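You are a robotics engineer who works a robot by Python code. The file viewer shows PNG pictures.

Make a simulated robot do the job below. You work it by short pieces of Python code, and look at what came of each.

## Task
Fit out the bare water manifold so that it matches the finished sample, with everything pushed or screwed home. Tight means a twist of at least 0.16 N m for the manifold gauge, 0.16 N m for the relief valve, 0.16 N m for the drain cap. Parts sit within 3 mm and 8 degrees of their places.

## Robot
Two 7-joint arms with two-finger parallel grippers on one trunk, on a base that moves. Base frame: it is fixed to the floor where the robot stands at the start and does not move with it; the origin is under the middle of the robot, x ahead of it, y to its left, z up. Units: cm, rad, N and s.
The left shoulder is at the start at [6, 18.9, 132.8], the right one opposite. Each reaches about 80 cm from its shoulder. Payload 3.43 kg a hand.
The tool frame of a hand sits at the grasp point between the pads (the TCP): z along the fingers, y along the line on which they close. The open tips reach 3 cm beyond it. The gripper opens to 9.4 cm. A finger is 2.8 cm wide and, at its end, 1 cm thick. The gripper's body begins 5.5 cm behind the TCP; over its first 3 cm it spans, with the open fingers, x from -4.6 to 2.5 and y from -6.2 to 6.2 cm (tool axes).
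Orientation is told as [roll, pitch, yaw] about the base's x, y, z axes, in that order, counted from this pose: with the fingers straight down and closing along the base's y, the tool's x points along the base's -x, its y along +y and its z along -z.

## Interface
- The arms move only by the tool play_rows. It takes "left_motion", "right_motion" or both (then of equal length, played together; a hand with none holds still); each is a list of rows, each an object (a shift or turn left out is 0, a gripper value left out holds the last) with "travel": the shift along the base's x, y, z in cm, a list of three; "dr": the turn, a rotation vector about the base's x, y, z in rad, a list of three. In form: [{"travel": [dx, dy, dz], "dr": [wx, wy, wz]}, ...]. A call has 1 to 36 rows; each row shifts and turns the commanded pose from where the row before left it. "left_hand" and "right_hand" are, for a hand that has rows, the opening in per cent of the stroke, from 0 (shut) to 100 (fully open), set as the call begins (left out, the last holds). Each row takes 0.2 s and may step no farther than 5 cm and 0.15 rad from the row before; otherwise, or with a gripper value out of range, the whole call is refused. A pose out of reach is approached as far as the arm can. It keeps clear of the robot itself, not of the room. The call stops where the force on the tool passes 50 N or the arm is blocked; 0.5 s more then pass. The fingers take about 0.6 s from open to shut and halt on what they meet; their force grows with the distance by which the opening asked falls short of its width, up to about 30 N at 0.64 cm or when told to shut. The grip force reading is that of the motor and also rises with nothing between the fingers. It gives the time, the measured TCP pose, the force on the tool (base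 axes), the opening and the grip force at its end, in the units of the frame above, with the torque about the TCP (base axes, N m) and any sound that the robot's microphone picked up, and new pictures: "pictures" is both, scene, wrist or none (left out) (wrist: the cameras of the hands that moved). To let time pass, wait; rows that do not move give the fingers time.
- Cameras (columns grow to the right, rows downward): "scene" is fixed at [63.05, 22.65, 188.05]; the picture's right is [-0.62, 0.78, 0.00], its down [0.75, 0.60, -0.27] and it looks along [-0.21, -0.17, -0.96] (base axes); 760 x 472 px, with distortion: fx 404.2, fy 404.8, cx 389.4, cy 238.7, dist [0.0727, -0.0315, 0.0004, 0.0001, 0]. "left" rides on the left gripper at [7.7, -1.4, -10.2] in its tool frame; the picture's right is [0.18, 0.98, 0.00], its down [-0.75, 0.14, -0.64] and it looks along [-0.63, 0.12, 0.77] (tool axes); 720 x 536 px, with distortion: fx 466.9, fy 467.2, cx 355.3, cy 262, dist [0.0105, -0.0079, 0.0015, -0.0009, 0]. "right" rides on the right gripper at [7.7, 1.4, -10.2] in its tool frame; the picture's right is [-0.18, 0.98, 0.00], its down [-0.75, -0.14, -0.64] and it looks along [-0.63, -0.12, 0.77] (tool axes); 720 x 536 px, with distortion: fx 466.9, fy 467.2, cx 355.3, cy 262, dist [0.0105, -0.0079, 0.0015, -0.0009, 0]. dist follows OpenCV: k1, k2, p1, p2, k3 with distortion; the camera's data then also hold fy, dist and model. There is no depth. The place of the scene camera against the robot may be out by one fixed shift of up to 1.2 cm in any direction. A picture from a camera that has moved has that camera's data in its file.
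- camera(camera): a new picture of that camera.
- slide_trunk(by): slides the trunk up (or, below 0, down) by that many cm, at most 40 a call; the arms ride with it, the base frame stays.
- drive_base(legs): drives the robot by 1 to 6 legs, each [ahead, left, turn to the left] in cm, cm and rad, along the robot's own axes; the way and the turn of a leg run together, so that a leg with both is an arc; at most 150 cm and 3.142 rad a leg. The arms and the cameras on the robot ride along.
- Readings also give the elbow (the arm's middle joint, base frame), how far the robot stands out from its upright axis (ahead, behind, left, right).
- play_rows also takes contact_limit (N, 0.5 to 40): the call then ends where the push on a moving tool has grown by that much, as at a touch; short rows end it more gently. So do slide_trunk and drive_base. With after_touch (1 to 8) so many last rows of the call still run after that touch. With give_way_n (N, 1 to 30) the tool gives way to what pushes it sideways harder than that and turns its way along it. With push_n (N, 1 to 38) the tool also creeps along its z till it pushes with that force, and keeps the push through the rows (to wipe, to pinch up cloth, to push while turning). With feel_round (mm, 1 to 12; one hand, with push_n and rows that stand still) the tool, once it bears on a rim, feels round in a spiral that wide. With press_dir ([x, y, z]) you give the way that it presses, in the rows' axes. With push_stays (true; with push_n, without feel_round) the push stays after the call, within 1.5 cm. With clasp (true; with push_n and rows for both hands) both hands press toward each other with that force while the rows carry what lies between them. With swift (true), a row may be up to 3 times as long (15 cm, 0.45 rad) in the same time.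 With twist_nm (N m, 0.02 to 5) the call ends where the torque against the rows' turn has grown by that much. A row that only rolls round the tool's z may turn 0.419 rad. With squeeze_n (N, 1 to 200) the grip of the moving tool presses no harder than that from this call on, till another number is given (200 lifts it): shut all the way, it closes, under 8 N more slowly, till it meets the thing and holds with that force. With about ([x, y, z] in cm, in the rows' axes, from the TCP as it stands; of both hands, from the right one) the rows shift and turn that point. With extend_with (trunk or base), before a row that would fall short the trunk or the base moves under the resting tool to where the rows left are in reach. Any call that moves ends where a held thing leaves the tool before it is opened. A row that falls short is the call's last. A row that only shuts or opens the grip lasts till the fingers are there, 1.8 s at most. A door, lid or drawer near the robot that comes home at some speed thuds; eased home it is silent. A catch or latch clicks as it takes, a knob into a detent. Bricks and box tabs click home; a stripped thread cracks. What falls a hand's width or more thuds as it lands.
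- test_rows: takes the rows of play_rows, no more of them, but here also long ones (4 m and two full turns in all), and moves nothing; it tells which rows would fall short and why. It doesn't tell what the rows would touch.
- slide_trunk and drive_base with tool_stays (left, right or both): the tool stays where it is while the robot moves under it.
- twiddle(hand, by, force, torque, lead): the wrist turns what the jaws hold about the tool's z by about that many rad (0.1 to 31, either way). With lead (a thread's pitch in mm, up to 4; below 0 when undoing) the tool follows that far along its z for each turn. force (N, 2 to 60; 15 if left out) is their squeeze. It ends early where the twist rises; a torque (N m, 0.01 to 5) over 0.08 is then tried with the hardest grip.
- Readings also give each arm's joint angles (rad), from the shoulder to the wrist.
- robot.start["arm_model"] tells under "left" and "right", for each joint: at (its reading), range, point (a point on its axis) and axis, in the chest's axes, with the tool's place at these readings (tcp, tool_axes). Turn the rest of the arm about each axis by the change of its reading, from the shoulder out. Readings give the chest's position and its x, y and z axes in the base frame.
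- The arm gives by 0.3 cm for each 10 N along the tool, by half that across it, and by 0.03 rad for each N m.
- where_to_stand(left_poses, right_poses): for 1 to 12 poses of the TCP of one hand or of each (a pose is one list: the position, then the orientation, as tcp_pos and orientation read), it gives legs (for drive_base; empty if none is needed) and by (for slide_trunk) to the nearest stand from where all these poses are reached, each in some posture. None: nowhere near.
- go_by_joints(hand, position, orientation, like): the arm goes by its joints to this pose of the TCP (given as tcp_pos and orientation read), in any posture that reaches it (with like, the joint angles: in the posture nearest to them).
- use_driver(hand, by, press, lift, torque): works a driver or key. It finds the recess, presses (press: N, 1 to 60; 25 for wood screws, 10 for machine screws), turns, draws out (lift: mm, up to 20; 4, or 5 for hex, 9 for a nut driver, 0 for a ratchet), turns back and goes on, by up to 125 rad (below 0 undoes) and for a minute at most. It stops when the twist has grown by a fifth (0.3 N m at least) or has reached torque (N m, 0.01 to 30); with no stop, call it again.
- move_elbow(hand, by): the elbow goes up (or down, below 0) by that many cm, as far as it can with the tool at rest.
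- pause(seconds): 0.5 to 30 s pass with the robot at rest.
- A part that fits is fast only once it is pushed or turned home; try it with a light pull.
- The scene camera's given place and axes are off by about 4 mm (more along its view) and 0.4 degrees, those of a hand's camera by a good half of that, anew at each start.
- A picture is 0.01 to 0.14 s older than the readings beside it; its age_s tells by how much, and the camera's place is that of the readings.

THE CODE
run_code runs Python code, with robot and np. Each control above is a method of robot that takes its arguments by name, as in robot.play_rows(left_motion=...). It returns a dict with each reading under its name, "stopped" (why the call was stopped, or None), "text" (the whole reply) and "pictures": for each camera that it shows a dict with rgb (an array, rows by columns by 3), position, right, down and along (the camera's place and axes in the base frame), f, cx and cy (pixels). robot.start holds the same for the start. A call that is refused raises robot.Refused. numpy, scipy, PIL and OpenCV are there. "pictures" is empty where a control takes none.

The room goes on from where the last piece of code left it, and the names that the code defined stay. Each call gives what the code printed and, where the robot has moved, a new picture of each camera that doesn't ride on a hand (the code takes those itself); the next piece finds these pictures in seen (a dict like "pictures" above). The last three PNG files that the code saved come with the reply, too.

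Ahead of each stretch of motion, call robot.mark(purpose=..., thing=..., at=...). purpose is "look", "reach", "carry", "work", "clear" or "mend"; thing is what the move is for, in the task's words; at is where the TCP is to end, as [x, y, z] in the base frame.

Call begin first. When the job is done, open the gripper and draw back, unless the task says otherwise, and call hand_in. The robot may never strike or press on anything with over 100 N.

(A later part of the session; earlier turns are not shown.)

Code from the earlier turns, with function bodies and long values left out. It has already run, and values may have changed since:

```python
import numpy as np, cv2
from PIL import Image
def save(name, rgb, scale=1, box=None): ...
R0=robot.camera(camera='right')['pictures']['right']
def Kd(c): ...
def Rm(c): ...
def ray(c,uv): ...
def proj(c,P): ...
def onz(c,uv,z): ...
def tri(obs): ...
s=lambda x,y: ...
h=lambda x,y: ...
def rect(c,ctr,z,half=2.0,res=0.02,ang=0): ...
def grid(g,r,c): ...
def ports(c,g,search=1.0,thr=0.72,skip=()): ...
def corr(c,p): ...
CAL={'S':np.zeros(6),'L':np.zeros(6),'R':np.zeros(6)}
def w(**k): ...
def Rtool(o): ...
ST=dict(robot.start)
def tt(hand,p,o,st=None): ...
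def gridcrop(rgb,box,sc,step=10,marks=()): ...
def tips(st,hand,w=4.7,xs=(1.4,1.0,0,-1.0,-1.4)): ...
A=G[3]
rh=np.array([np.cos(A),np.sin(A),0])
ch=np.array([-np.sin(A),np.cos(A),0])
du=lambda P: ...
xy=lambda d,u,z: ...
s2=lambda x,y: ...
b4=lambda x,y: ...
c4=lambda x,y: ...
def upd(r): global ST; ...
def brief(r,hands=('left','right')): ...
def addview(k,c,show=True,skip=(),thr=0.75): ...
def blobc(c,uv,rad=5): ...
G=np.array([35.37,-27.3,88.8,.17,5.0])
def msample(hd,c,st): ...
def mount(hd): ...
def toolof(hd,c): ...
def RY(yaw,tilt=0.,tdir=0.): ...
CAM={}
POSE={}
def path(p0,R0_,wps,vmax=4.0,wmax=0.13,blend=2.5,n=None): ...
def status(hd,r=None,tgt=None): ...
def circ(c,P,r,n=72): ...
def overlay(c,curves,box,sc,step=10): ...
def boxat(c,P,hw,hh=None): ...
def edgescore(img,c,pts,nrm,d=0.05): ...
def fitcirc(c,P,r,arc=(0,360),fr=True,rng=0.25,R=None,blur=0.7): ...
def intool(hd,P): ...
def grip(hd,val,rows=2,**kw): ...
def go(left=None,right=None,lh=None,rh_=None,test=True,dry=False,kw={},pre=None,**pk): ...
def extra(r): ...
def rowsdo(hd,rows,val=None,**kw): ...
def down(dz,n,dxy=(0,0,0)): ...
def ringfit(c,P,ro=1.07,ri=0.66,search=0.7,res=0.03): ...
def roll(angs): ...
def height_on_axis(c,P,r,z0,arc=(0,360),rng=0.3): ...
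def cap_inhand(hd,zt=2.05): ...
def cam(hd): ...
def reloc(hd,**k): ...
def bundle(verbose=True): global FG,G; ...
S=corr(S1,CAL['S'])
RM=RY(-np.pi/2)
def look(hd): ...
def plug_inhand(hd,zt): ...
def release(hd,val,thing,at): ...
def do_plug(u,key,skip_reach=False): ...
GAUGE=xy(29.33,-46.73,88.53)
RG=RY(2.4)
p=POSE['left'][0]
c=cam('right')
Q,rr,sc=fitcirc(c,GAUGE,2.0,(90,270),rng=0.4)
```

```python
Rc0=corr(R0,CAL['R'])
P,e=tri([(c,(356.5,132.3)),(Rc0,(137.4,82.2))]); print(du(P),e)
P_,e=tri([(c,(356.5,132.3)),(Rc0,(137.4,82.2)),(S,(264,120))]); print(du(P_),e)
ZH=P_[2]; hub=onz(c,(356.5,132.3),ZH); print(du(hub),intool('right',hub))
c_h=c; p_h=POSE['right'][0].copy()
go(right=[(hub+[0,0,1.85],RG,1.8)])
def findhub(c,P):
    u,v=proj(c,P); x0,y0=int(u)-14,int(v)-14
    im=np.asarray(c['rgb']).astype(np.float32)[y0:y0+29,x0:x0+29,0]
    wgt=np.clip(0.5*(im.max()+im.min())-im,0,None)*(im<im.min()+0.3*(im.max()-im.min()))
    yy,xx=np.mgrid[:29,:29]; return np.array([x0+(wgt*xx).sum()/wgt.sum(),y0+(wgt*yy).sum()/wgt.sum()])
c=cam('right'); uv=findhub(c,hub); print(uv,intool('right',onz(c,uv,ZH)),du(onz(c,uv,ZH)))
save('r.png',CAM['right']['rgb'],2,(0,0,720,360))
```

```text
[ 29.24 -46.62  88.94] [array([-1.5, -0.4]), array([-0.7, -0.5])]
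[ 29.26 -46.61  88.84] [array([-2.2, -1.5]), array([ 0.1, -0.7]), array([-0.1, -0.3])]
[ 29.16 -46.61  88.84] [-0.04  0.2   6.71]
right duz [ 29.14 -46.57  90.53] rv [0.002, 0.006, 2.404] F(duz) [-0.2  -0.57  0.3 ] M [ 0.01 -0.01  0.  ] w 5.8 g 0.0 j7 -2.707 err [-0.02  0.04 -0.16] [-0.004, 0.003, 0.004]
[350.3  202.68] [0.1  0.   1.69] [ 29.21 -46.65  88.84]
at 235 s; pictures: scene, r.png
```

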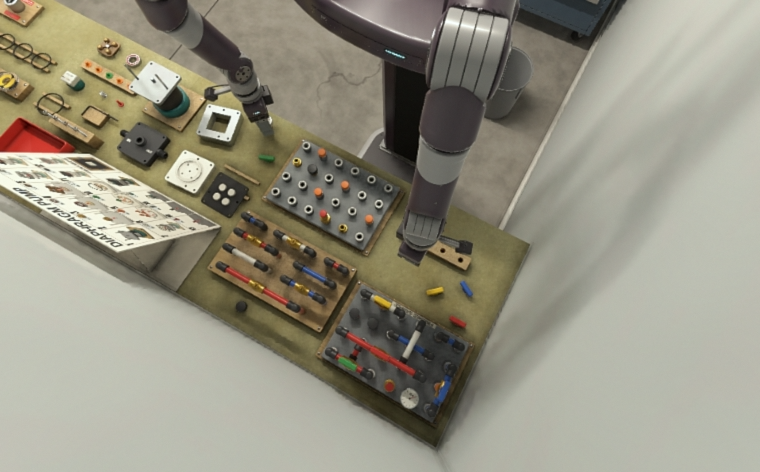

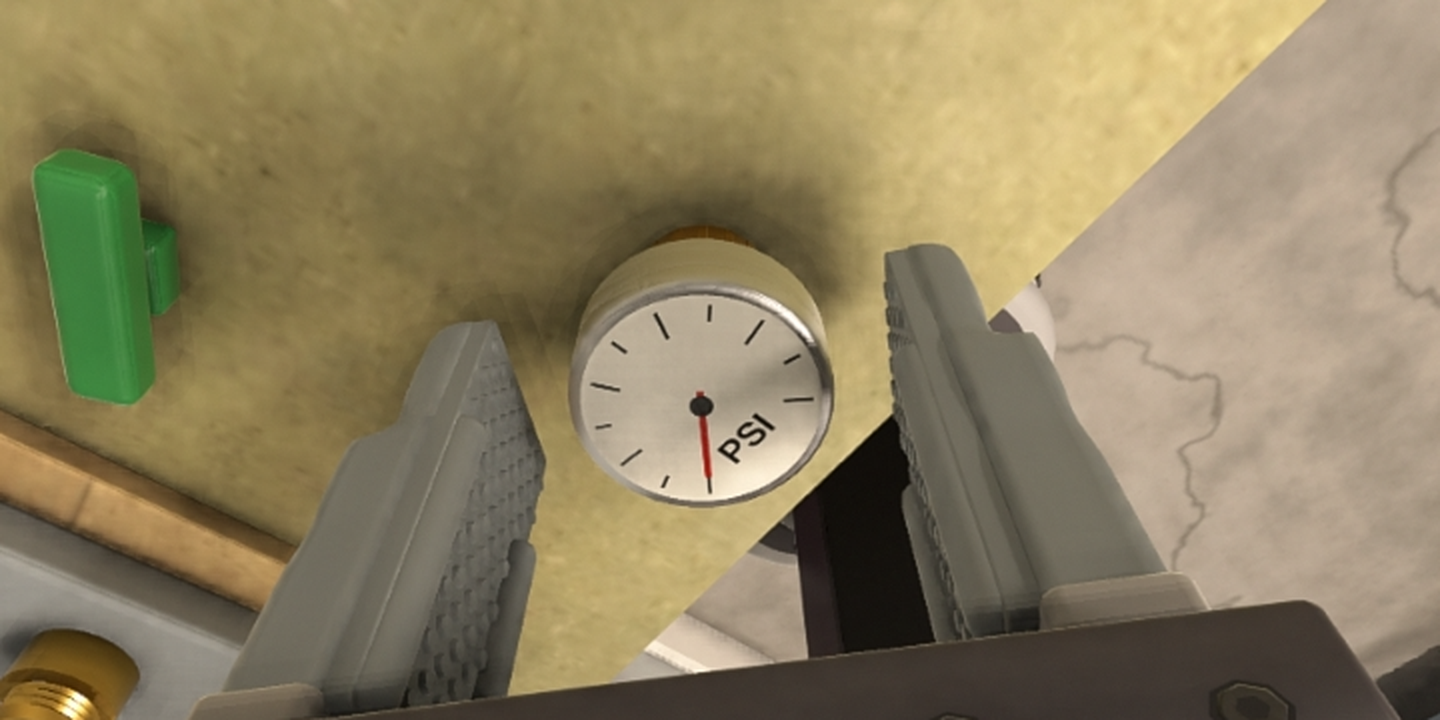

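```python
zb=POSE['right'][0][2]-85.0; zh=POSE['right'][0][2]-ZH
r=grip('right',0,squeeze_n=15); assert 3.6<r['right_width']<4.2
def hub_inhand():
    c=cam('right'); p,R=POSE['right']; uv=findhub(c,p+R@[0,0,zh]); v=R.T@ray(c,uv); o=R.T@(c['position']-p); q=o+v*(zh-o[2])/v[2]; print('hub',uv,q); return q
off=hub_inhand(); N34=grid(G,3,4)
T=N34-RG@np.array([off[0],off[1],0]); T[2]=89.1+zb+1.0
robot.mark(purpose='carry',thing='manifold gauge',at=[N34[0],N34[1],94.2])
p=POSE['right'][0]
go(right=[(p+[0,0,5],RG,2.5),(xy(33,-38,99.5),None),(T+[0,0,4.2]-1.5*rh-1.0*ch,None),(T+[0,0,1.5],None,2),(T,None,1.5)])
c=reloc('right'); status('right'); off=hub_inhand(); p,R=POSE['right']; print('to go',du(N34-(p+R@[off[0],off[1],zb])))
Image.fromarray(overlay(c,[circ(c,[N34[0],N34[1],87],1.05),circ(c,p+R@[off[0],off[1],zb],1.27)],(260,70,440,270),5,20)).save('a.png')
save('r.png',CAM['right']['rgb'],2,(0,0,720,360))
```

```text
right duz [ 29.13 -46.72  90.61] rv [-0.001, 0.004, 2.399] F(duz) [-0.2  -0.57  0.1 ] M [-0.03 -0.01  0.01] w 3.89 g 13.5 j7 -2.7
hub [350.03 203.28] [ 0.05 -0.01  1.69]
right duz [ 45.16 -12.72  95.71] rv [-0.002, -0.0, 2.397] F(duz) [ 0.28 -0.76 -1.2 ] M [ 0.02 -0.02 -0.02] w 3.89 g 12.9 j7 -1.789 err [-0.01  0.08  0.08] [-0.0, -0.001, -0.003]
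reloc [(1, 4), (2, 3)] shift [ 0.24 -0.23 -0.04] [-0.0002, -0.0003, 0.0006] res 0.32
right duz [ 45.4  -12.95  95.67] rv [-0.002, -0.0, 2.398] F(duz) [ 0.28 -0.76 -1.2 ] M [ 0.02 -0.02 -0.02] w 3.89 g 12.9 j7 -1.789
hub [349.99 203.17] [ 0.05 -0.01  1.69]
to go [-0.24  0.15 -1.15]
at 241 s; pictures: scene, a.png, r.png
```

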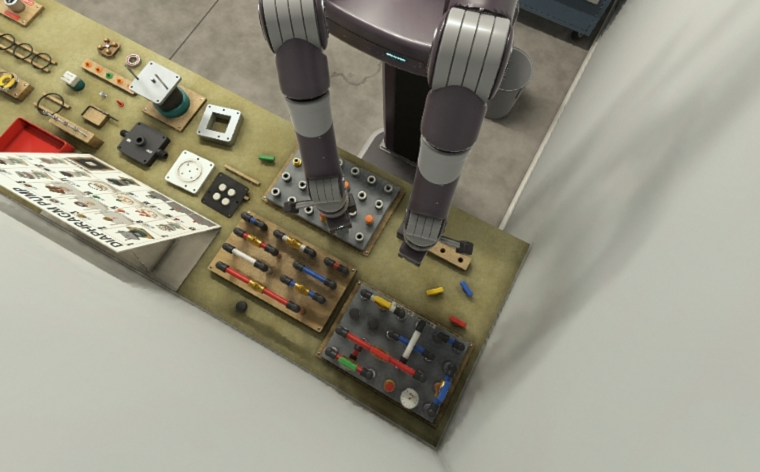

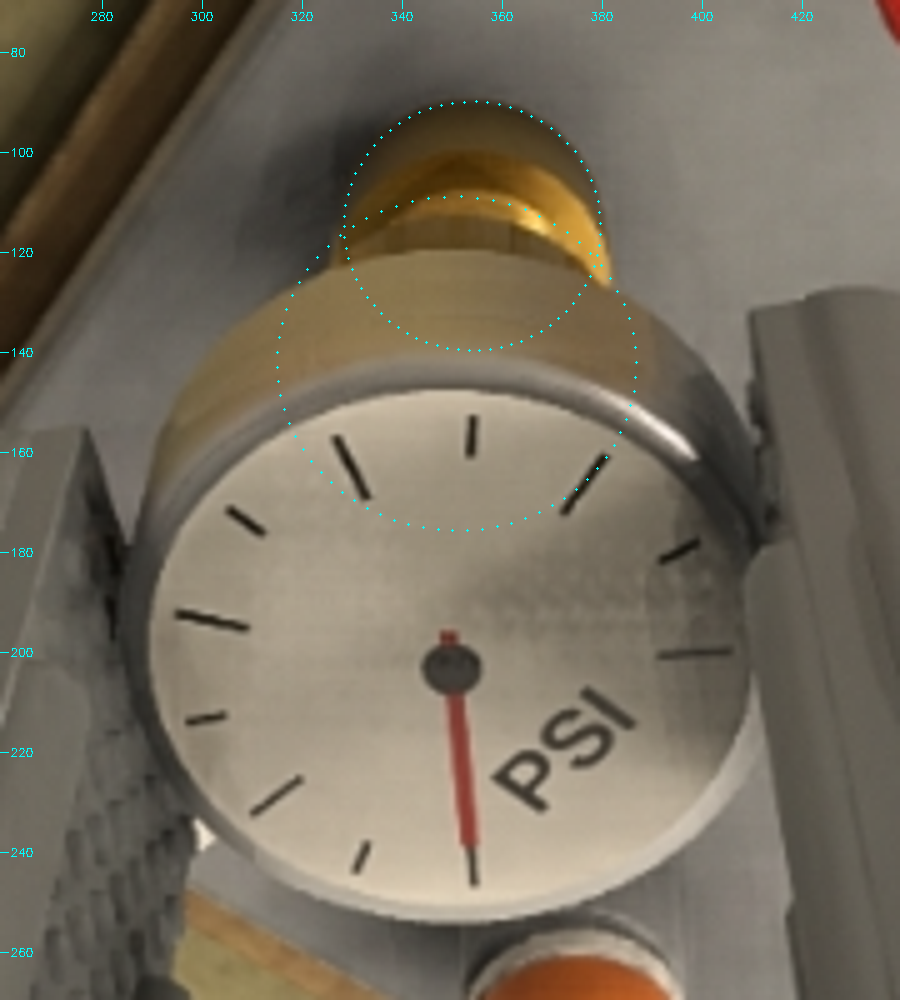

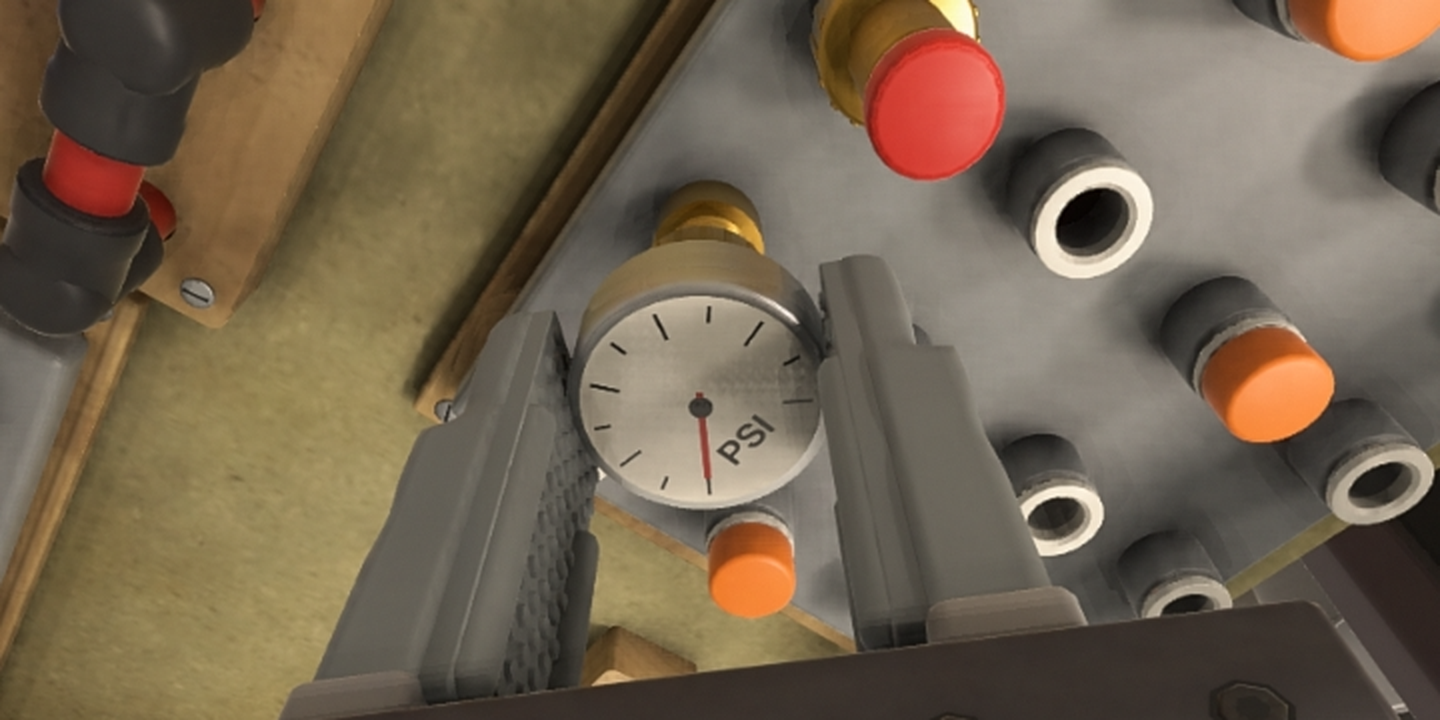

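```python
offg=np.array([-0.08,0,zb]); p,R=POSE['right']; e=N34-(p+R@offg); e[2]=0; print(du(e))
r=rowsdo('right',down(0.6,2,e)+down(1.4,7),contact_limit=4)
c=reloc('right'); status('right'); p,R=POSE['right']; print('nut bottom',du(p+R@offg),du(N34)); hub_inhand()
Image.fromarray(overlay(c,[circ(c,[N34[0],N34[1],87],1.05),circ(c,p+R@offg,1.27)],(260,70,440,270),5,20)).save('a.png')
```

```text
[-0.14  0.07  0.  ]
  > stopped in row 7 (right hand): the force on the tool changed by as much as was asked; the commanded pose now lies on the row's line, as far along as the tool got
right duz [ 45.04 -12.76  94.45] rv [-0.004, -0.001, 2.4] F(duz) [1.94 0.07 0.9 ] M [ 0.   -0.09  0.04] w 3.89 g 13.2 j7 -1.782
reloc [(1, 4), (2, 3)] shift [ 0.23 -0.16 -0.01] [-0.0, -0.0001, 0.0001] res 0.33
right duz [ 45.27 -12.91  94.43] rv [-0.004, -0.001, 2.4] F(duz) [1.94 0.07 0.9 ] M [ 0.   -0.09  0.04] w 3.89 g 13.2 j7 -1.782
nut bottom [ 45.23 -12.86  88.9 ] [ 45.22 -12.83  88.99]
hub [349.8  202.19] [ 0.06 -0.02  1.69]
at 242 s; pictures: scene, a.png
```

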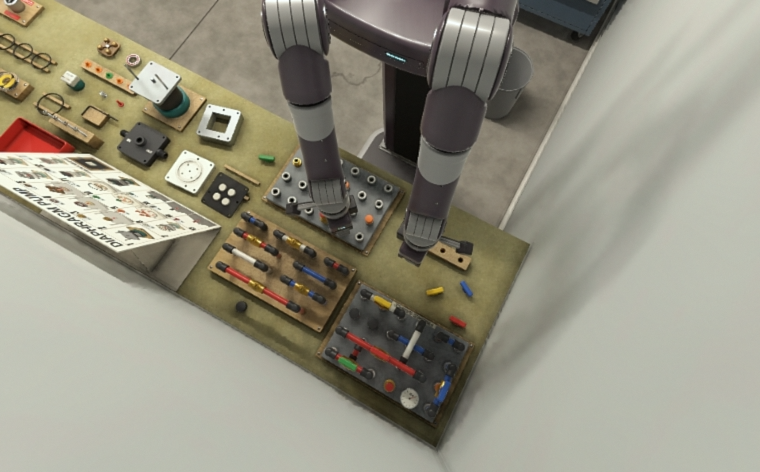

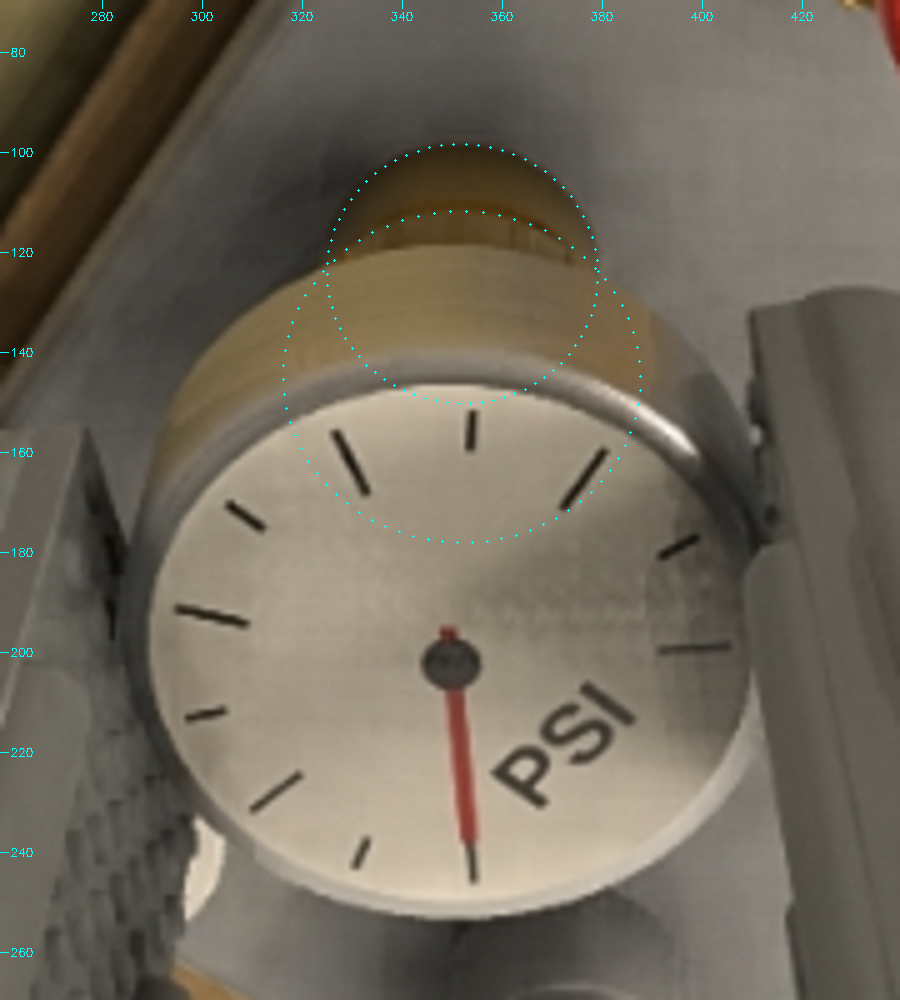

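```python
robot.mark(purpose='work',thing='manifold gauge',at=[N34[0],N34[1],93.85])
TURN=0
st=roll([0.15]+[0.35]*12+[0.2])
print(robot.test_rows(right_motion=[{'dr':[0,0,-4.55]}])['text'])
r=rowsdo('right',[{'travel':[0,0,0]}]+st,push_n=4,twist_nm=0.12); TURN+=4.55
c=reloc('right'); status('right'); p,R=POSE['right']; print('nut bottom',du(p+R@offg),du(N34)); hub_inhand()
save('r.png',CAM['right']['rgb'],2,(0,0,720,360))
```

```text
every row is in reach
right duz [ 45.03 -12.76  94.4 ] rv [-0.004, 0.001, -2.148] F(duz) [ 2.73 -0.06  1.6 ] M [ 0.05 -0.03 -0.01] w 3.89 g 13.2 j7 2.758
reloc [(0, 5), (1, 5), (2, 3)] shift [ 0.32  0.04 -0.07] [0.0007, 0.0001, 0.0003] res 0.3
right duz [ 45.34 -12.72  94.32] rv [-0.004, 0.002, -2.148] F(duz) [ 2.73 -0.06  1.6 ] M [ 0.05 -0.03 -0.01] w 3.89 g 13.2 j7 2.758
nut bottom [ 45.28 -12.79  88.79] [ 45.22 -12.83  88.99]
hub [350.1  202.45] [ 0.05 -0.01  1.69]
at 246 s; pictures: scene, r.png
```

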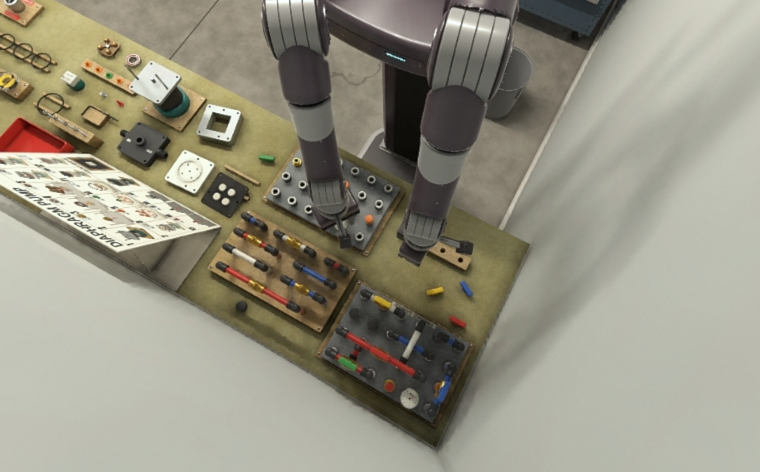

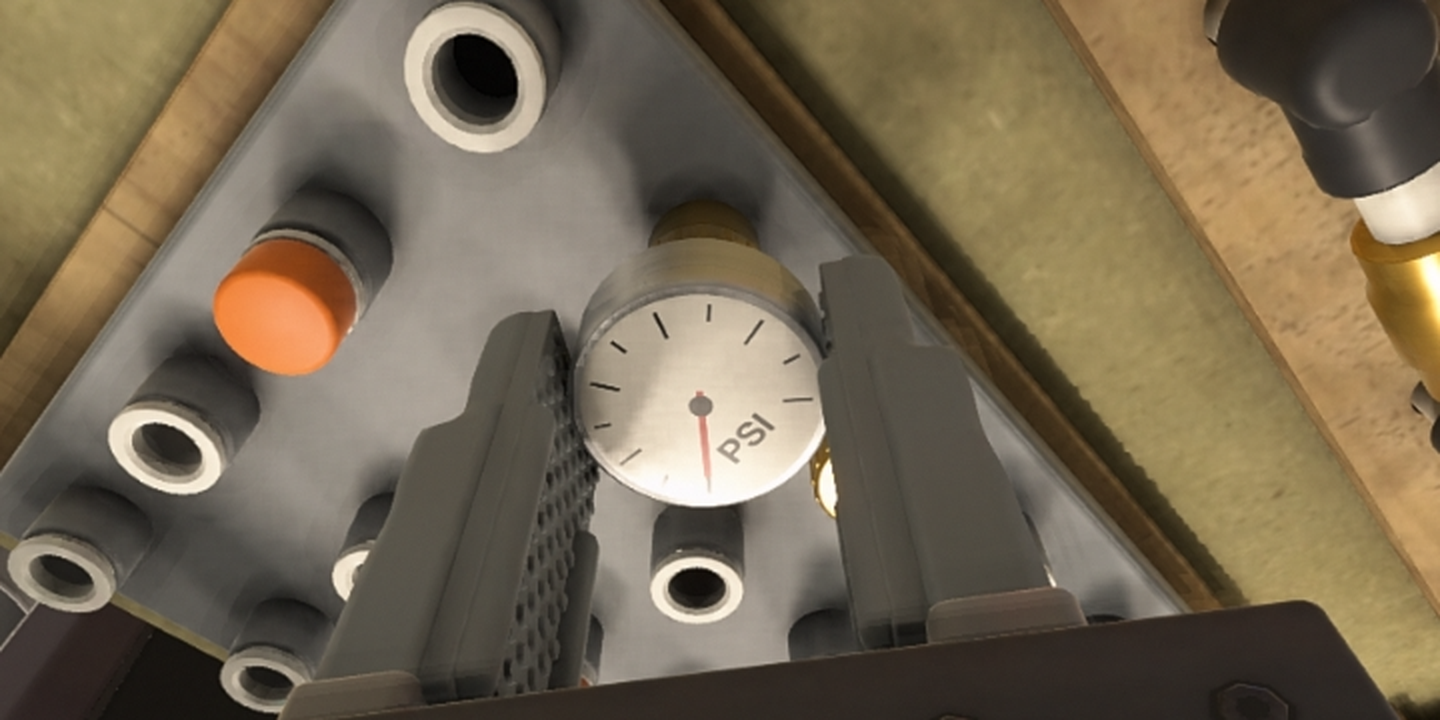

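```python
Z=[{'travel':[0,0,0]}]
def ramp(total,step=0.41):
    n=int(np.ceil(total/step))+1; w_=np.ones(n); w_[0]=w_[-1]=0.5; return w_/w_.sum()*total
def stroke(hd,openpct,back,fwd,sq=7,twist=0.1):
    rowsdo(hd,Z+roll(-ramp(back)),val=openpct)
    grip(hd,0,rows=1,squeeze_n=sq)
    j0=ST[hd+'_joint angles'][6]
    r=rowsdo(hd,roll(fwd),push_n=2.5,twist_nm=twist)
    return abs(r[hd+'_joint angles'][6]-j0),r
for i in range(2):
    a_,r=stroke('right',49.5,5.45,ramp(5.45,0.38)); TURN+=a_
    c=reloc('right'); p,R=POSE['right']; print('TURN',TURN,'tool',du(p)); hub_inhand()
    if r['stopped']: break
save('r.png',CAM['right']['rgb'],2,(0,0,720,360))
```

```text
right duz [ 45.11 -12.75  94.11] rv [-0.004, -0.004, -2.978] F(duz) [ 0.22  0.67 -0.5 ] M [-0.   -0.01  0.  ] w 4.69 g 0.1 j7 -2.69
right duz [ 44.9  -12.67  94.24] rv [0.0, -0.002, -2.984] F(duz) [ 0.67 -0.22  0.  ] M [0.02 0.01 0.01] w 3.97 g 4.6 j7 -2.683
right duz [ 45.03 -12.62  93.88] rv [0.0, -0.002, -2.158] F(duz) [3.82 0.36 2.8 ] M [-0.01 -0.1   0.03] w 3.97 g 4.6 j7 2.775
reloc [(0, 5), (1, 5), (2, 3), (3, 5)] shift [ 0.34 -0.05  0.04] [0.001, 0.001, 0.0006] res 0.39
TURN 10.008 tool [ 45.37 -12.66  93.92]
hub [350.74 209.46] [-0.2  -0.04  1.69]
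right duz [ 45.02 -12.72  93.87] rv [-0.004, -0.007, -2.981] F(duz) [-0.64  0.41 -0.2 ] M [-0.   -0.01  0.  ] w 4.68 g 0.1 j7 -2.683
right duz [ 44.96 -12.71  93.83] rv [-0.006, -0.003, -2.984] F(duz) [ 1.03 -0.48  0.4 ] M [-0.01 -0.02 -0.01] w 3.96 g 5.5 j7 -2.684
right duz [ 45.12 -12.69  93.7 ] rv [0.006, -0.001, -2.161] F(duz) [ 4.22 -0.22  0.1 ] M [ 0.06 -0.03  0.02] w 3.91 g 4.4 j7 2.775
reloc [(1, 5), (2, 3), (3, 5)] shift [ 0.27  0.05 -0.05] [0.0009, -0.0, 0.0002] res 0.35
TURN 15.466999999999999 tool [ 45.38 -12.64  93.65]
hub [354.58 202.46] [0.02 0.12 1.69]
at 264 s; pictures: scene, r.png
```

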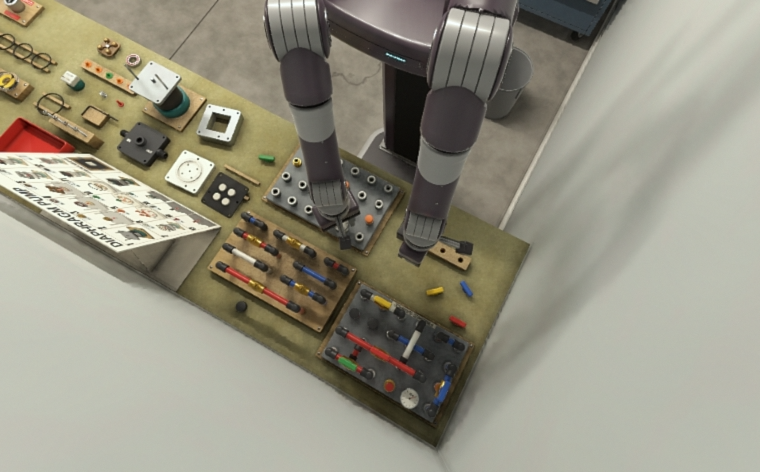

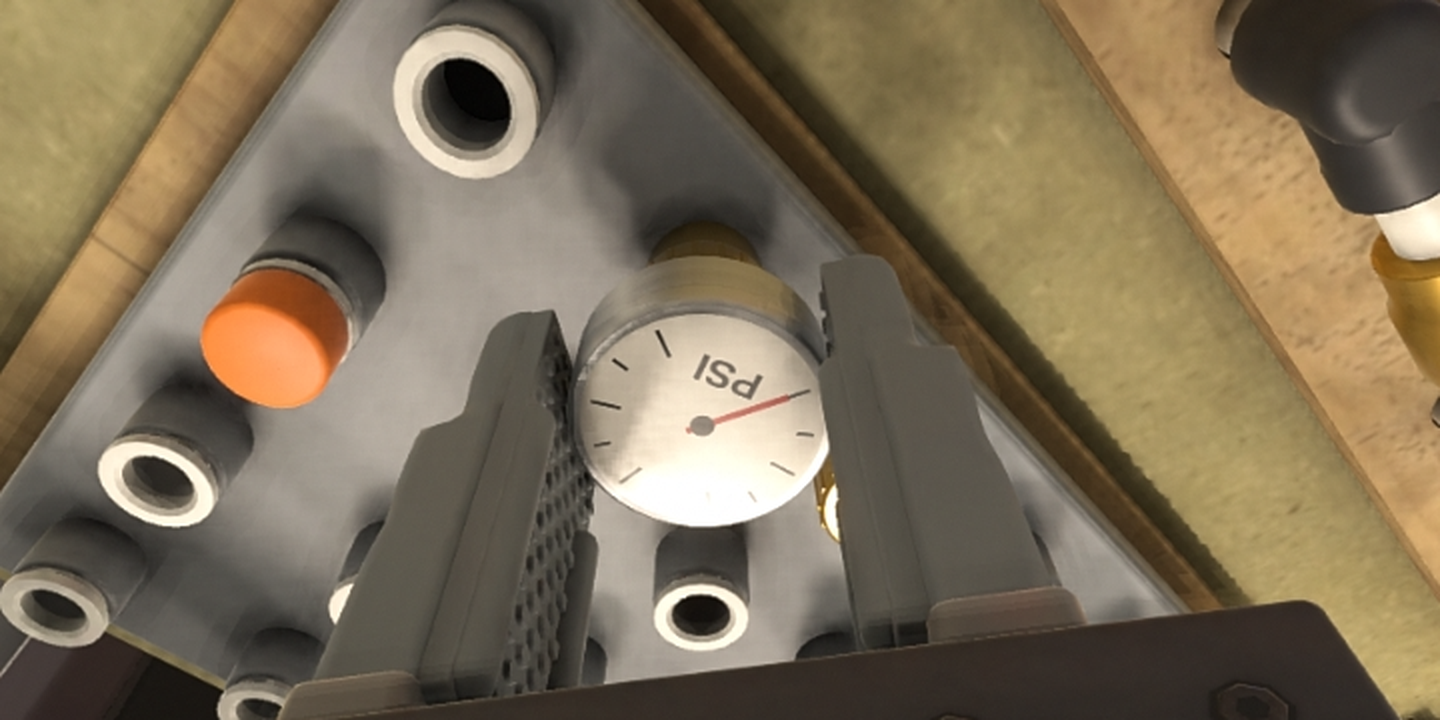

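```python
p,R=POSE['right']; e=N34-p; e[2]=0; e=e*0.6+[0,0,0.3]
rowsdo('right',Z+[{'travel':e.tolist()}]+roll(-ramp(5.45)),val=49.5)
grip('right',0,rows=1,squeeze_n=12)
j0=ST['right_joint angles'][6]
r=rowsdo('right',roll([0.15]+[0.3]*7+[0.2]+[0.12]*24),twist_nm=0.09)
TURN+=abs(r['right_joint angles'][6]-j0); print(TURN)
c=reloc('right'); status('right')
save('r.png',CAM['right']['rgb'],2,(0,0,720,360))
```

```text
right duz [ 44.95 -12.87  93.98] rv [-0.005, -0.001, -2.985] F(duz) [0.44 0.23 0.  ] M [ 0.05 -0.02  0.02] w 4.63 g 0.0 j7 -2.688
right duz [ 44.83 -12.74  93.96] rv [-0.0, -0.001, -2.983] F(duz) [-1.18  0.81 -0.4 ] M [0.01 0.06 0.  ] w 3.9 g 10.9 j7 -2.69
  > stopped in row 17 (right hand): the torque grew by the amount asked; the commanded pose is now the measured one
right duz [ 45.21 -12.83  93.88] rv [-0.001, -0.004, 0.08] F(duz) [1.7  0.42 0.  ] M [-0.03 -0.06 -0.12] w 3.9 g 10.9 j7 0.534
18.691
reloc [(3, 2), (3, 5)] shift [-0.02  0.06 -0.02] [0.0003, 0.0, -0.0001] res 0.04
right duz [ 45.19 -12.77  93.86] rv [-0.001, -0.004, 0.079] F(duz) [1.7  0.42 0.  ] M [-0.03 -0.06 -0.12] w 3.9 g 10.9 j7 0.534
at 274 s; pictures: scene, r.png
```

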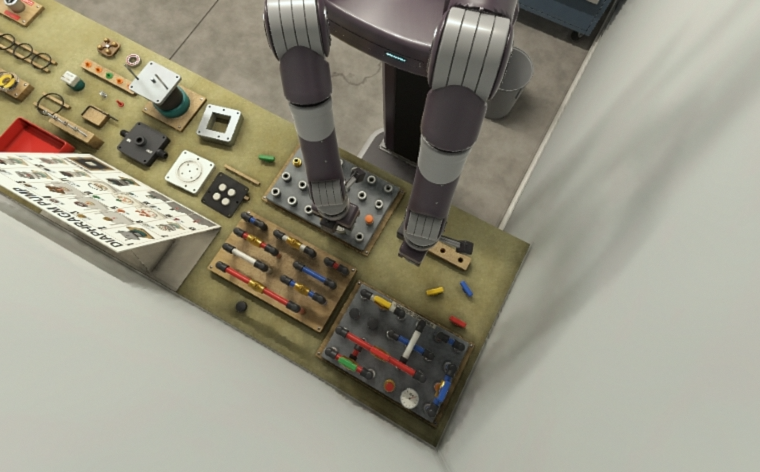

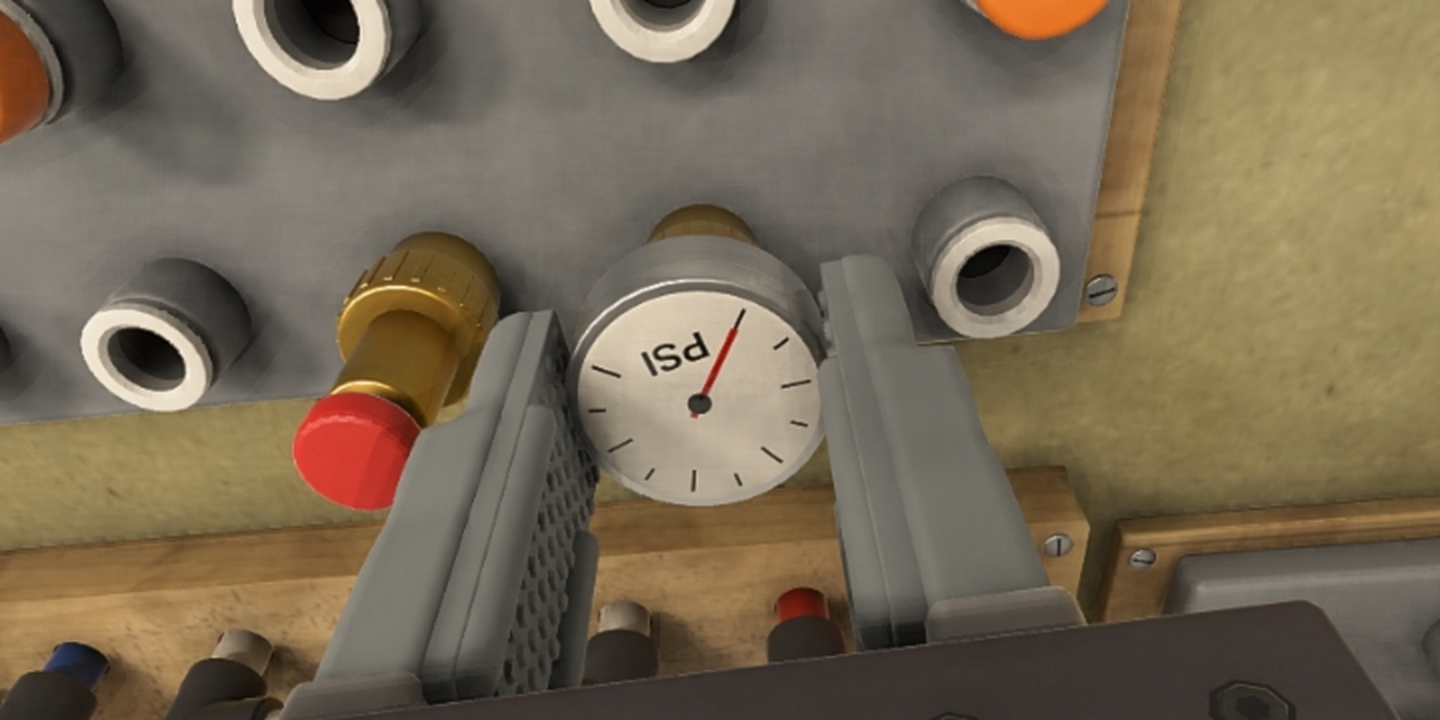

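```python
def needle(c,uv_hub,uv_tip,z):
    v=du(onz(c,uv_tip,z)-onz(c,uv_hub,z)); return np.degrees(np.arctan2(v[1],v[0]))
print('as it lay',needle(c_h,(356.5,131.5),(359.7,171),88.7))
print('now',needle(c,(349.7,201),(372,154.7),92.0))
Ssum=np.mean([robot.camera(camera='scene')['pictures']['scene']['rgb'].astype(float) for i in range(4)],0)
Sx=dict(S); Sx['rgb']=Ssum
Image.fromarray(np.hstack([rect(Sx,xy(72.6,21.2,0),92,3,0.008,A),rect(c,N34,92,3,0.008,A)])).save('a.png')
grip('right',0,rows=1,squeeze_n=20)
for i in range(12):
    r=rowsdo('right',roll([0.02])+Z*2,twist_nm=0.35)
    if r['right_moment'][2]>0.19: break
```

```text
as it lay 131.73735383792226
now 151.466602852496
right duz [ 45.21 -12.82  93.87] rv [-0.002, -0.004, 0.079] F(duz) [-0.12 -1.3   0.8 ] M [ 0.02 -0.01  0.  ] w 3.83 g 17.9 j7 0.536
right duz [ 45.1  -12.78  93.91] rv [-0.002, -0.004, 0.067] F(duz) [-0.68 -2.22  0.7 ] M [ 0.04 -0.04  0.14] w 3.83 g 17.3 j7 0.55
right duz [ 45.19 -12.78  93.89] rv [-0.001, -0.005, 0.045] F(duz) [-0.65 -2.02  0.5 ] M [ 0.06 -0.03  0.16] w 3.83 g 16.6 j7 0.571
right duz [ 45.03 -12.72  93.98] rv [-0.001, -0.003, 0.028] F(duz) [-0.87 -2.69  0.5 ] M [ 0.03 -0.04  0.14] w 3.83 g 17.8 j7 0.59
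right duz [ 45.21 -12.72  93.86] rv [0.0, -0.002, 0.005] F(duz) [-1.31 -2.31 -0.7 ] M [ 0.01 -0.01  0.17] w 3.83 g 16.8 j7 0.609
right duz [ 45.24 -12.71  93.82] rv [-0.001, -0.002, -0.012] F(duz) [-0.36 -3.29  1.3 ] M [ 0.05 -0.07  0.2 ] w 3.83 g 17.1 j7 0.627
at 278 s; pictures: scene, a.png
```

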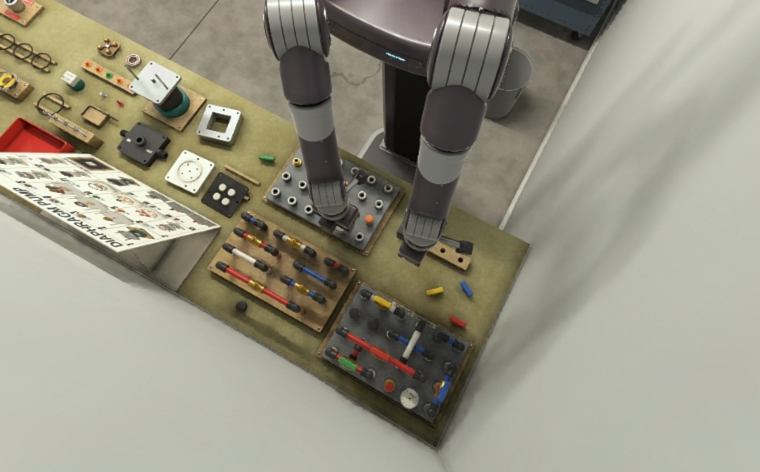

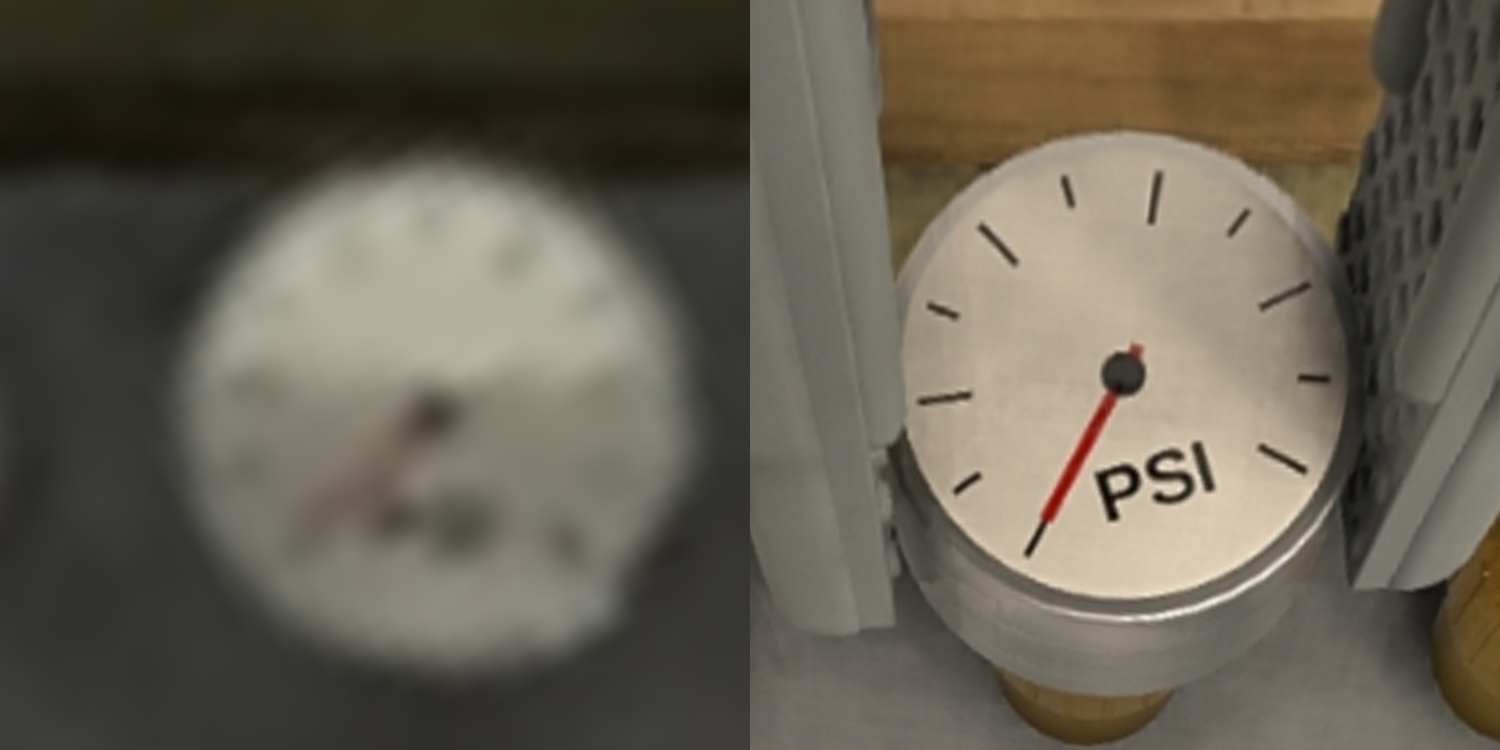

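```python
r=rowsdo('right',roll([0.03,0.035,0.035,0.03])+Z*3,twist_nm=0.14)
c=reloc('right',keep=False)
Image.fromarray(rect(c,N34,92,3,0.008,A)).save('a.png')
```

```text
right duz [ 45.05 -12.72  93.84] rv [-0.001, -0.002, -0.142] F(duz) [ 1.85 -1.03 -0.1 ] M [ 0.03 -0.07  0.24] w 3.83 g 17.8 j7 0.757
reloc [(2, 3), (3, 2), (3, 5)] shift [ 0.14 -0.04  0.02] [0.0007, -0.0001, -0.0006] res 0.23
at 280 s; pictures: scene, a.png
```

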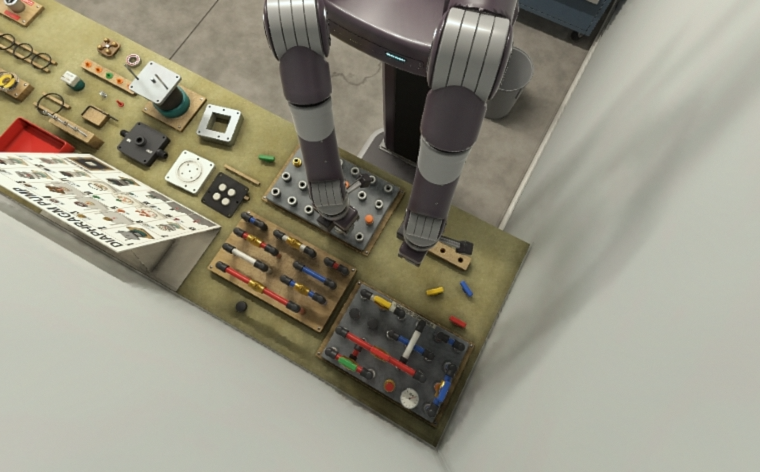

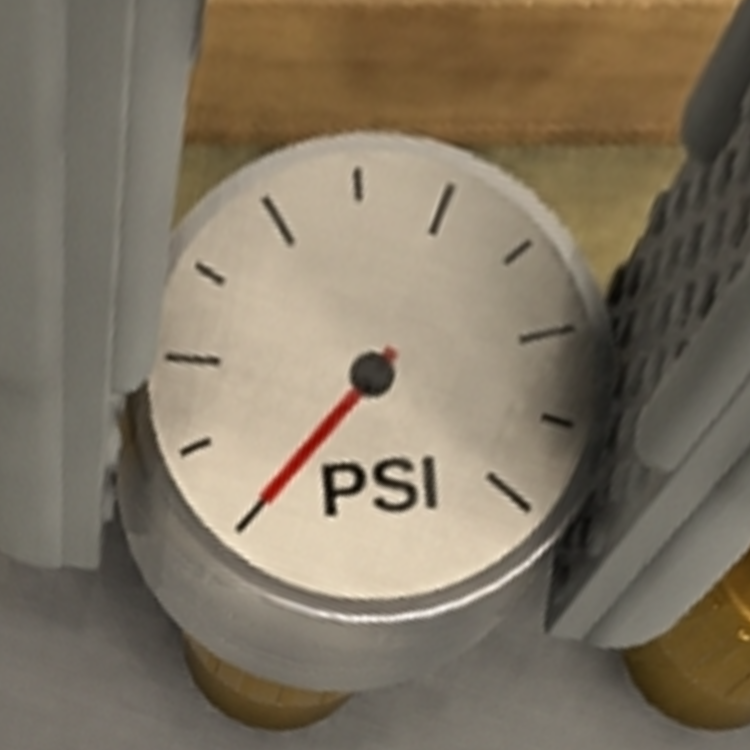

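```python
release('right',50,'manifold gauge',POSE['right'][0]+[0,0,4]); c=reloc('right',keep=False)
a=rect(c,N34,92,3,0.012,A)
bundle(); look('left'); look('right'); reloc('right',keep=False)
RP=RY(np.pi/2)
robot.mark(purpose='reach',thing='short blue pipe bridge',at=xy(54.75,-32.9,91.9).tolist())
p,R=POSE['right']
go(right=[(p+[0,0,4.5],R,2.5),(xy(52,-29,100.5),RP),(xy(54.75,-32.9,97.5),None,2.5)],wmax=0.145)
save('r.png',CAM['right']['rgb'],2,(0,0,720,360)); Image.fromarray(a).save('a.png')
```

```text
right duz [ 45.23 -12.79  93.83] rv [-0.001, -0.002, -0.152] F(duz) [0.   0.61 0.1 ] M [-0.    0.03  0.06] w 4.67 g 0.0 j7 0.764
reloc [(2, 3), (3, 2), (3, 5)] shift [-0.09 -0.    0.03] [0.0002, 0.0003, 0.0004] res 0.22
G [35.2733, -27.2168, 89.0461, 0.1699, 4.9955] sd [0.035, 0.031, 0.096, 0.001, 0.005] rms 0.43 fing [1.4  3.01 4.76] {'left': array([ 0.01,  0.01, -0.  ]), 'right': array([0.03, 0.04, 0.01])}
S [0.0011, -0.0013, 0.0029, 0.4645, 0.5642, 1.0217] [0.004, 0.004, 0.002, 0.44, 0.422, 0.257]
L [-0.003, 0.0001, -0.0032, -0.2252, 0.1305, -0.2185] [0.002, 0.002, 0.001, 0.032, 0.061, 0.081]
R [0.0011, -0.0002, 0.003, 0.1942, -0.0117, 0.3121] [0.002, 0.002, 0.001, 0.042, 0.069, 0.082]
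view noise [0.4 1.1 0.  1.1 1.1 0.6 0.8 0.7 0.8 1.1 0.5 0.4 0.7 0.7 0.9 0.6 0.5 0.7 0.8 1.  1.  0.9] [0.03 0.08 0.   0.13 0.06 0.06 0.05 0.11 0.1  0.01 0.04 0.14 0.05 0.06 0.06 0.11 0.1  0.09 0.1  0.16 0.06 0.05]
reloc [(2, 3), (3, 2), (3, 5)] shift [-0.02 -0.07  0.03] [0.0005, 0.0003, 0.0002] res 0.32
right duz [ 54.74 -33.05  97.64] rv [0.005, -0.002, 1.573] F(duz) [ 0.31 -0.56  0.7 ] M [-0.02 -0.01  0.  ] w 4.67 g 0.1 j7 -1.44 err [-0.01 -0.15  0.14] [0.005, 0.002, 0.003]
at 285 s; pictures: scene, r.png, a.png
```

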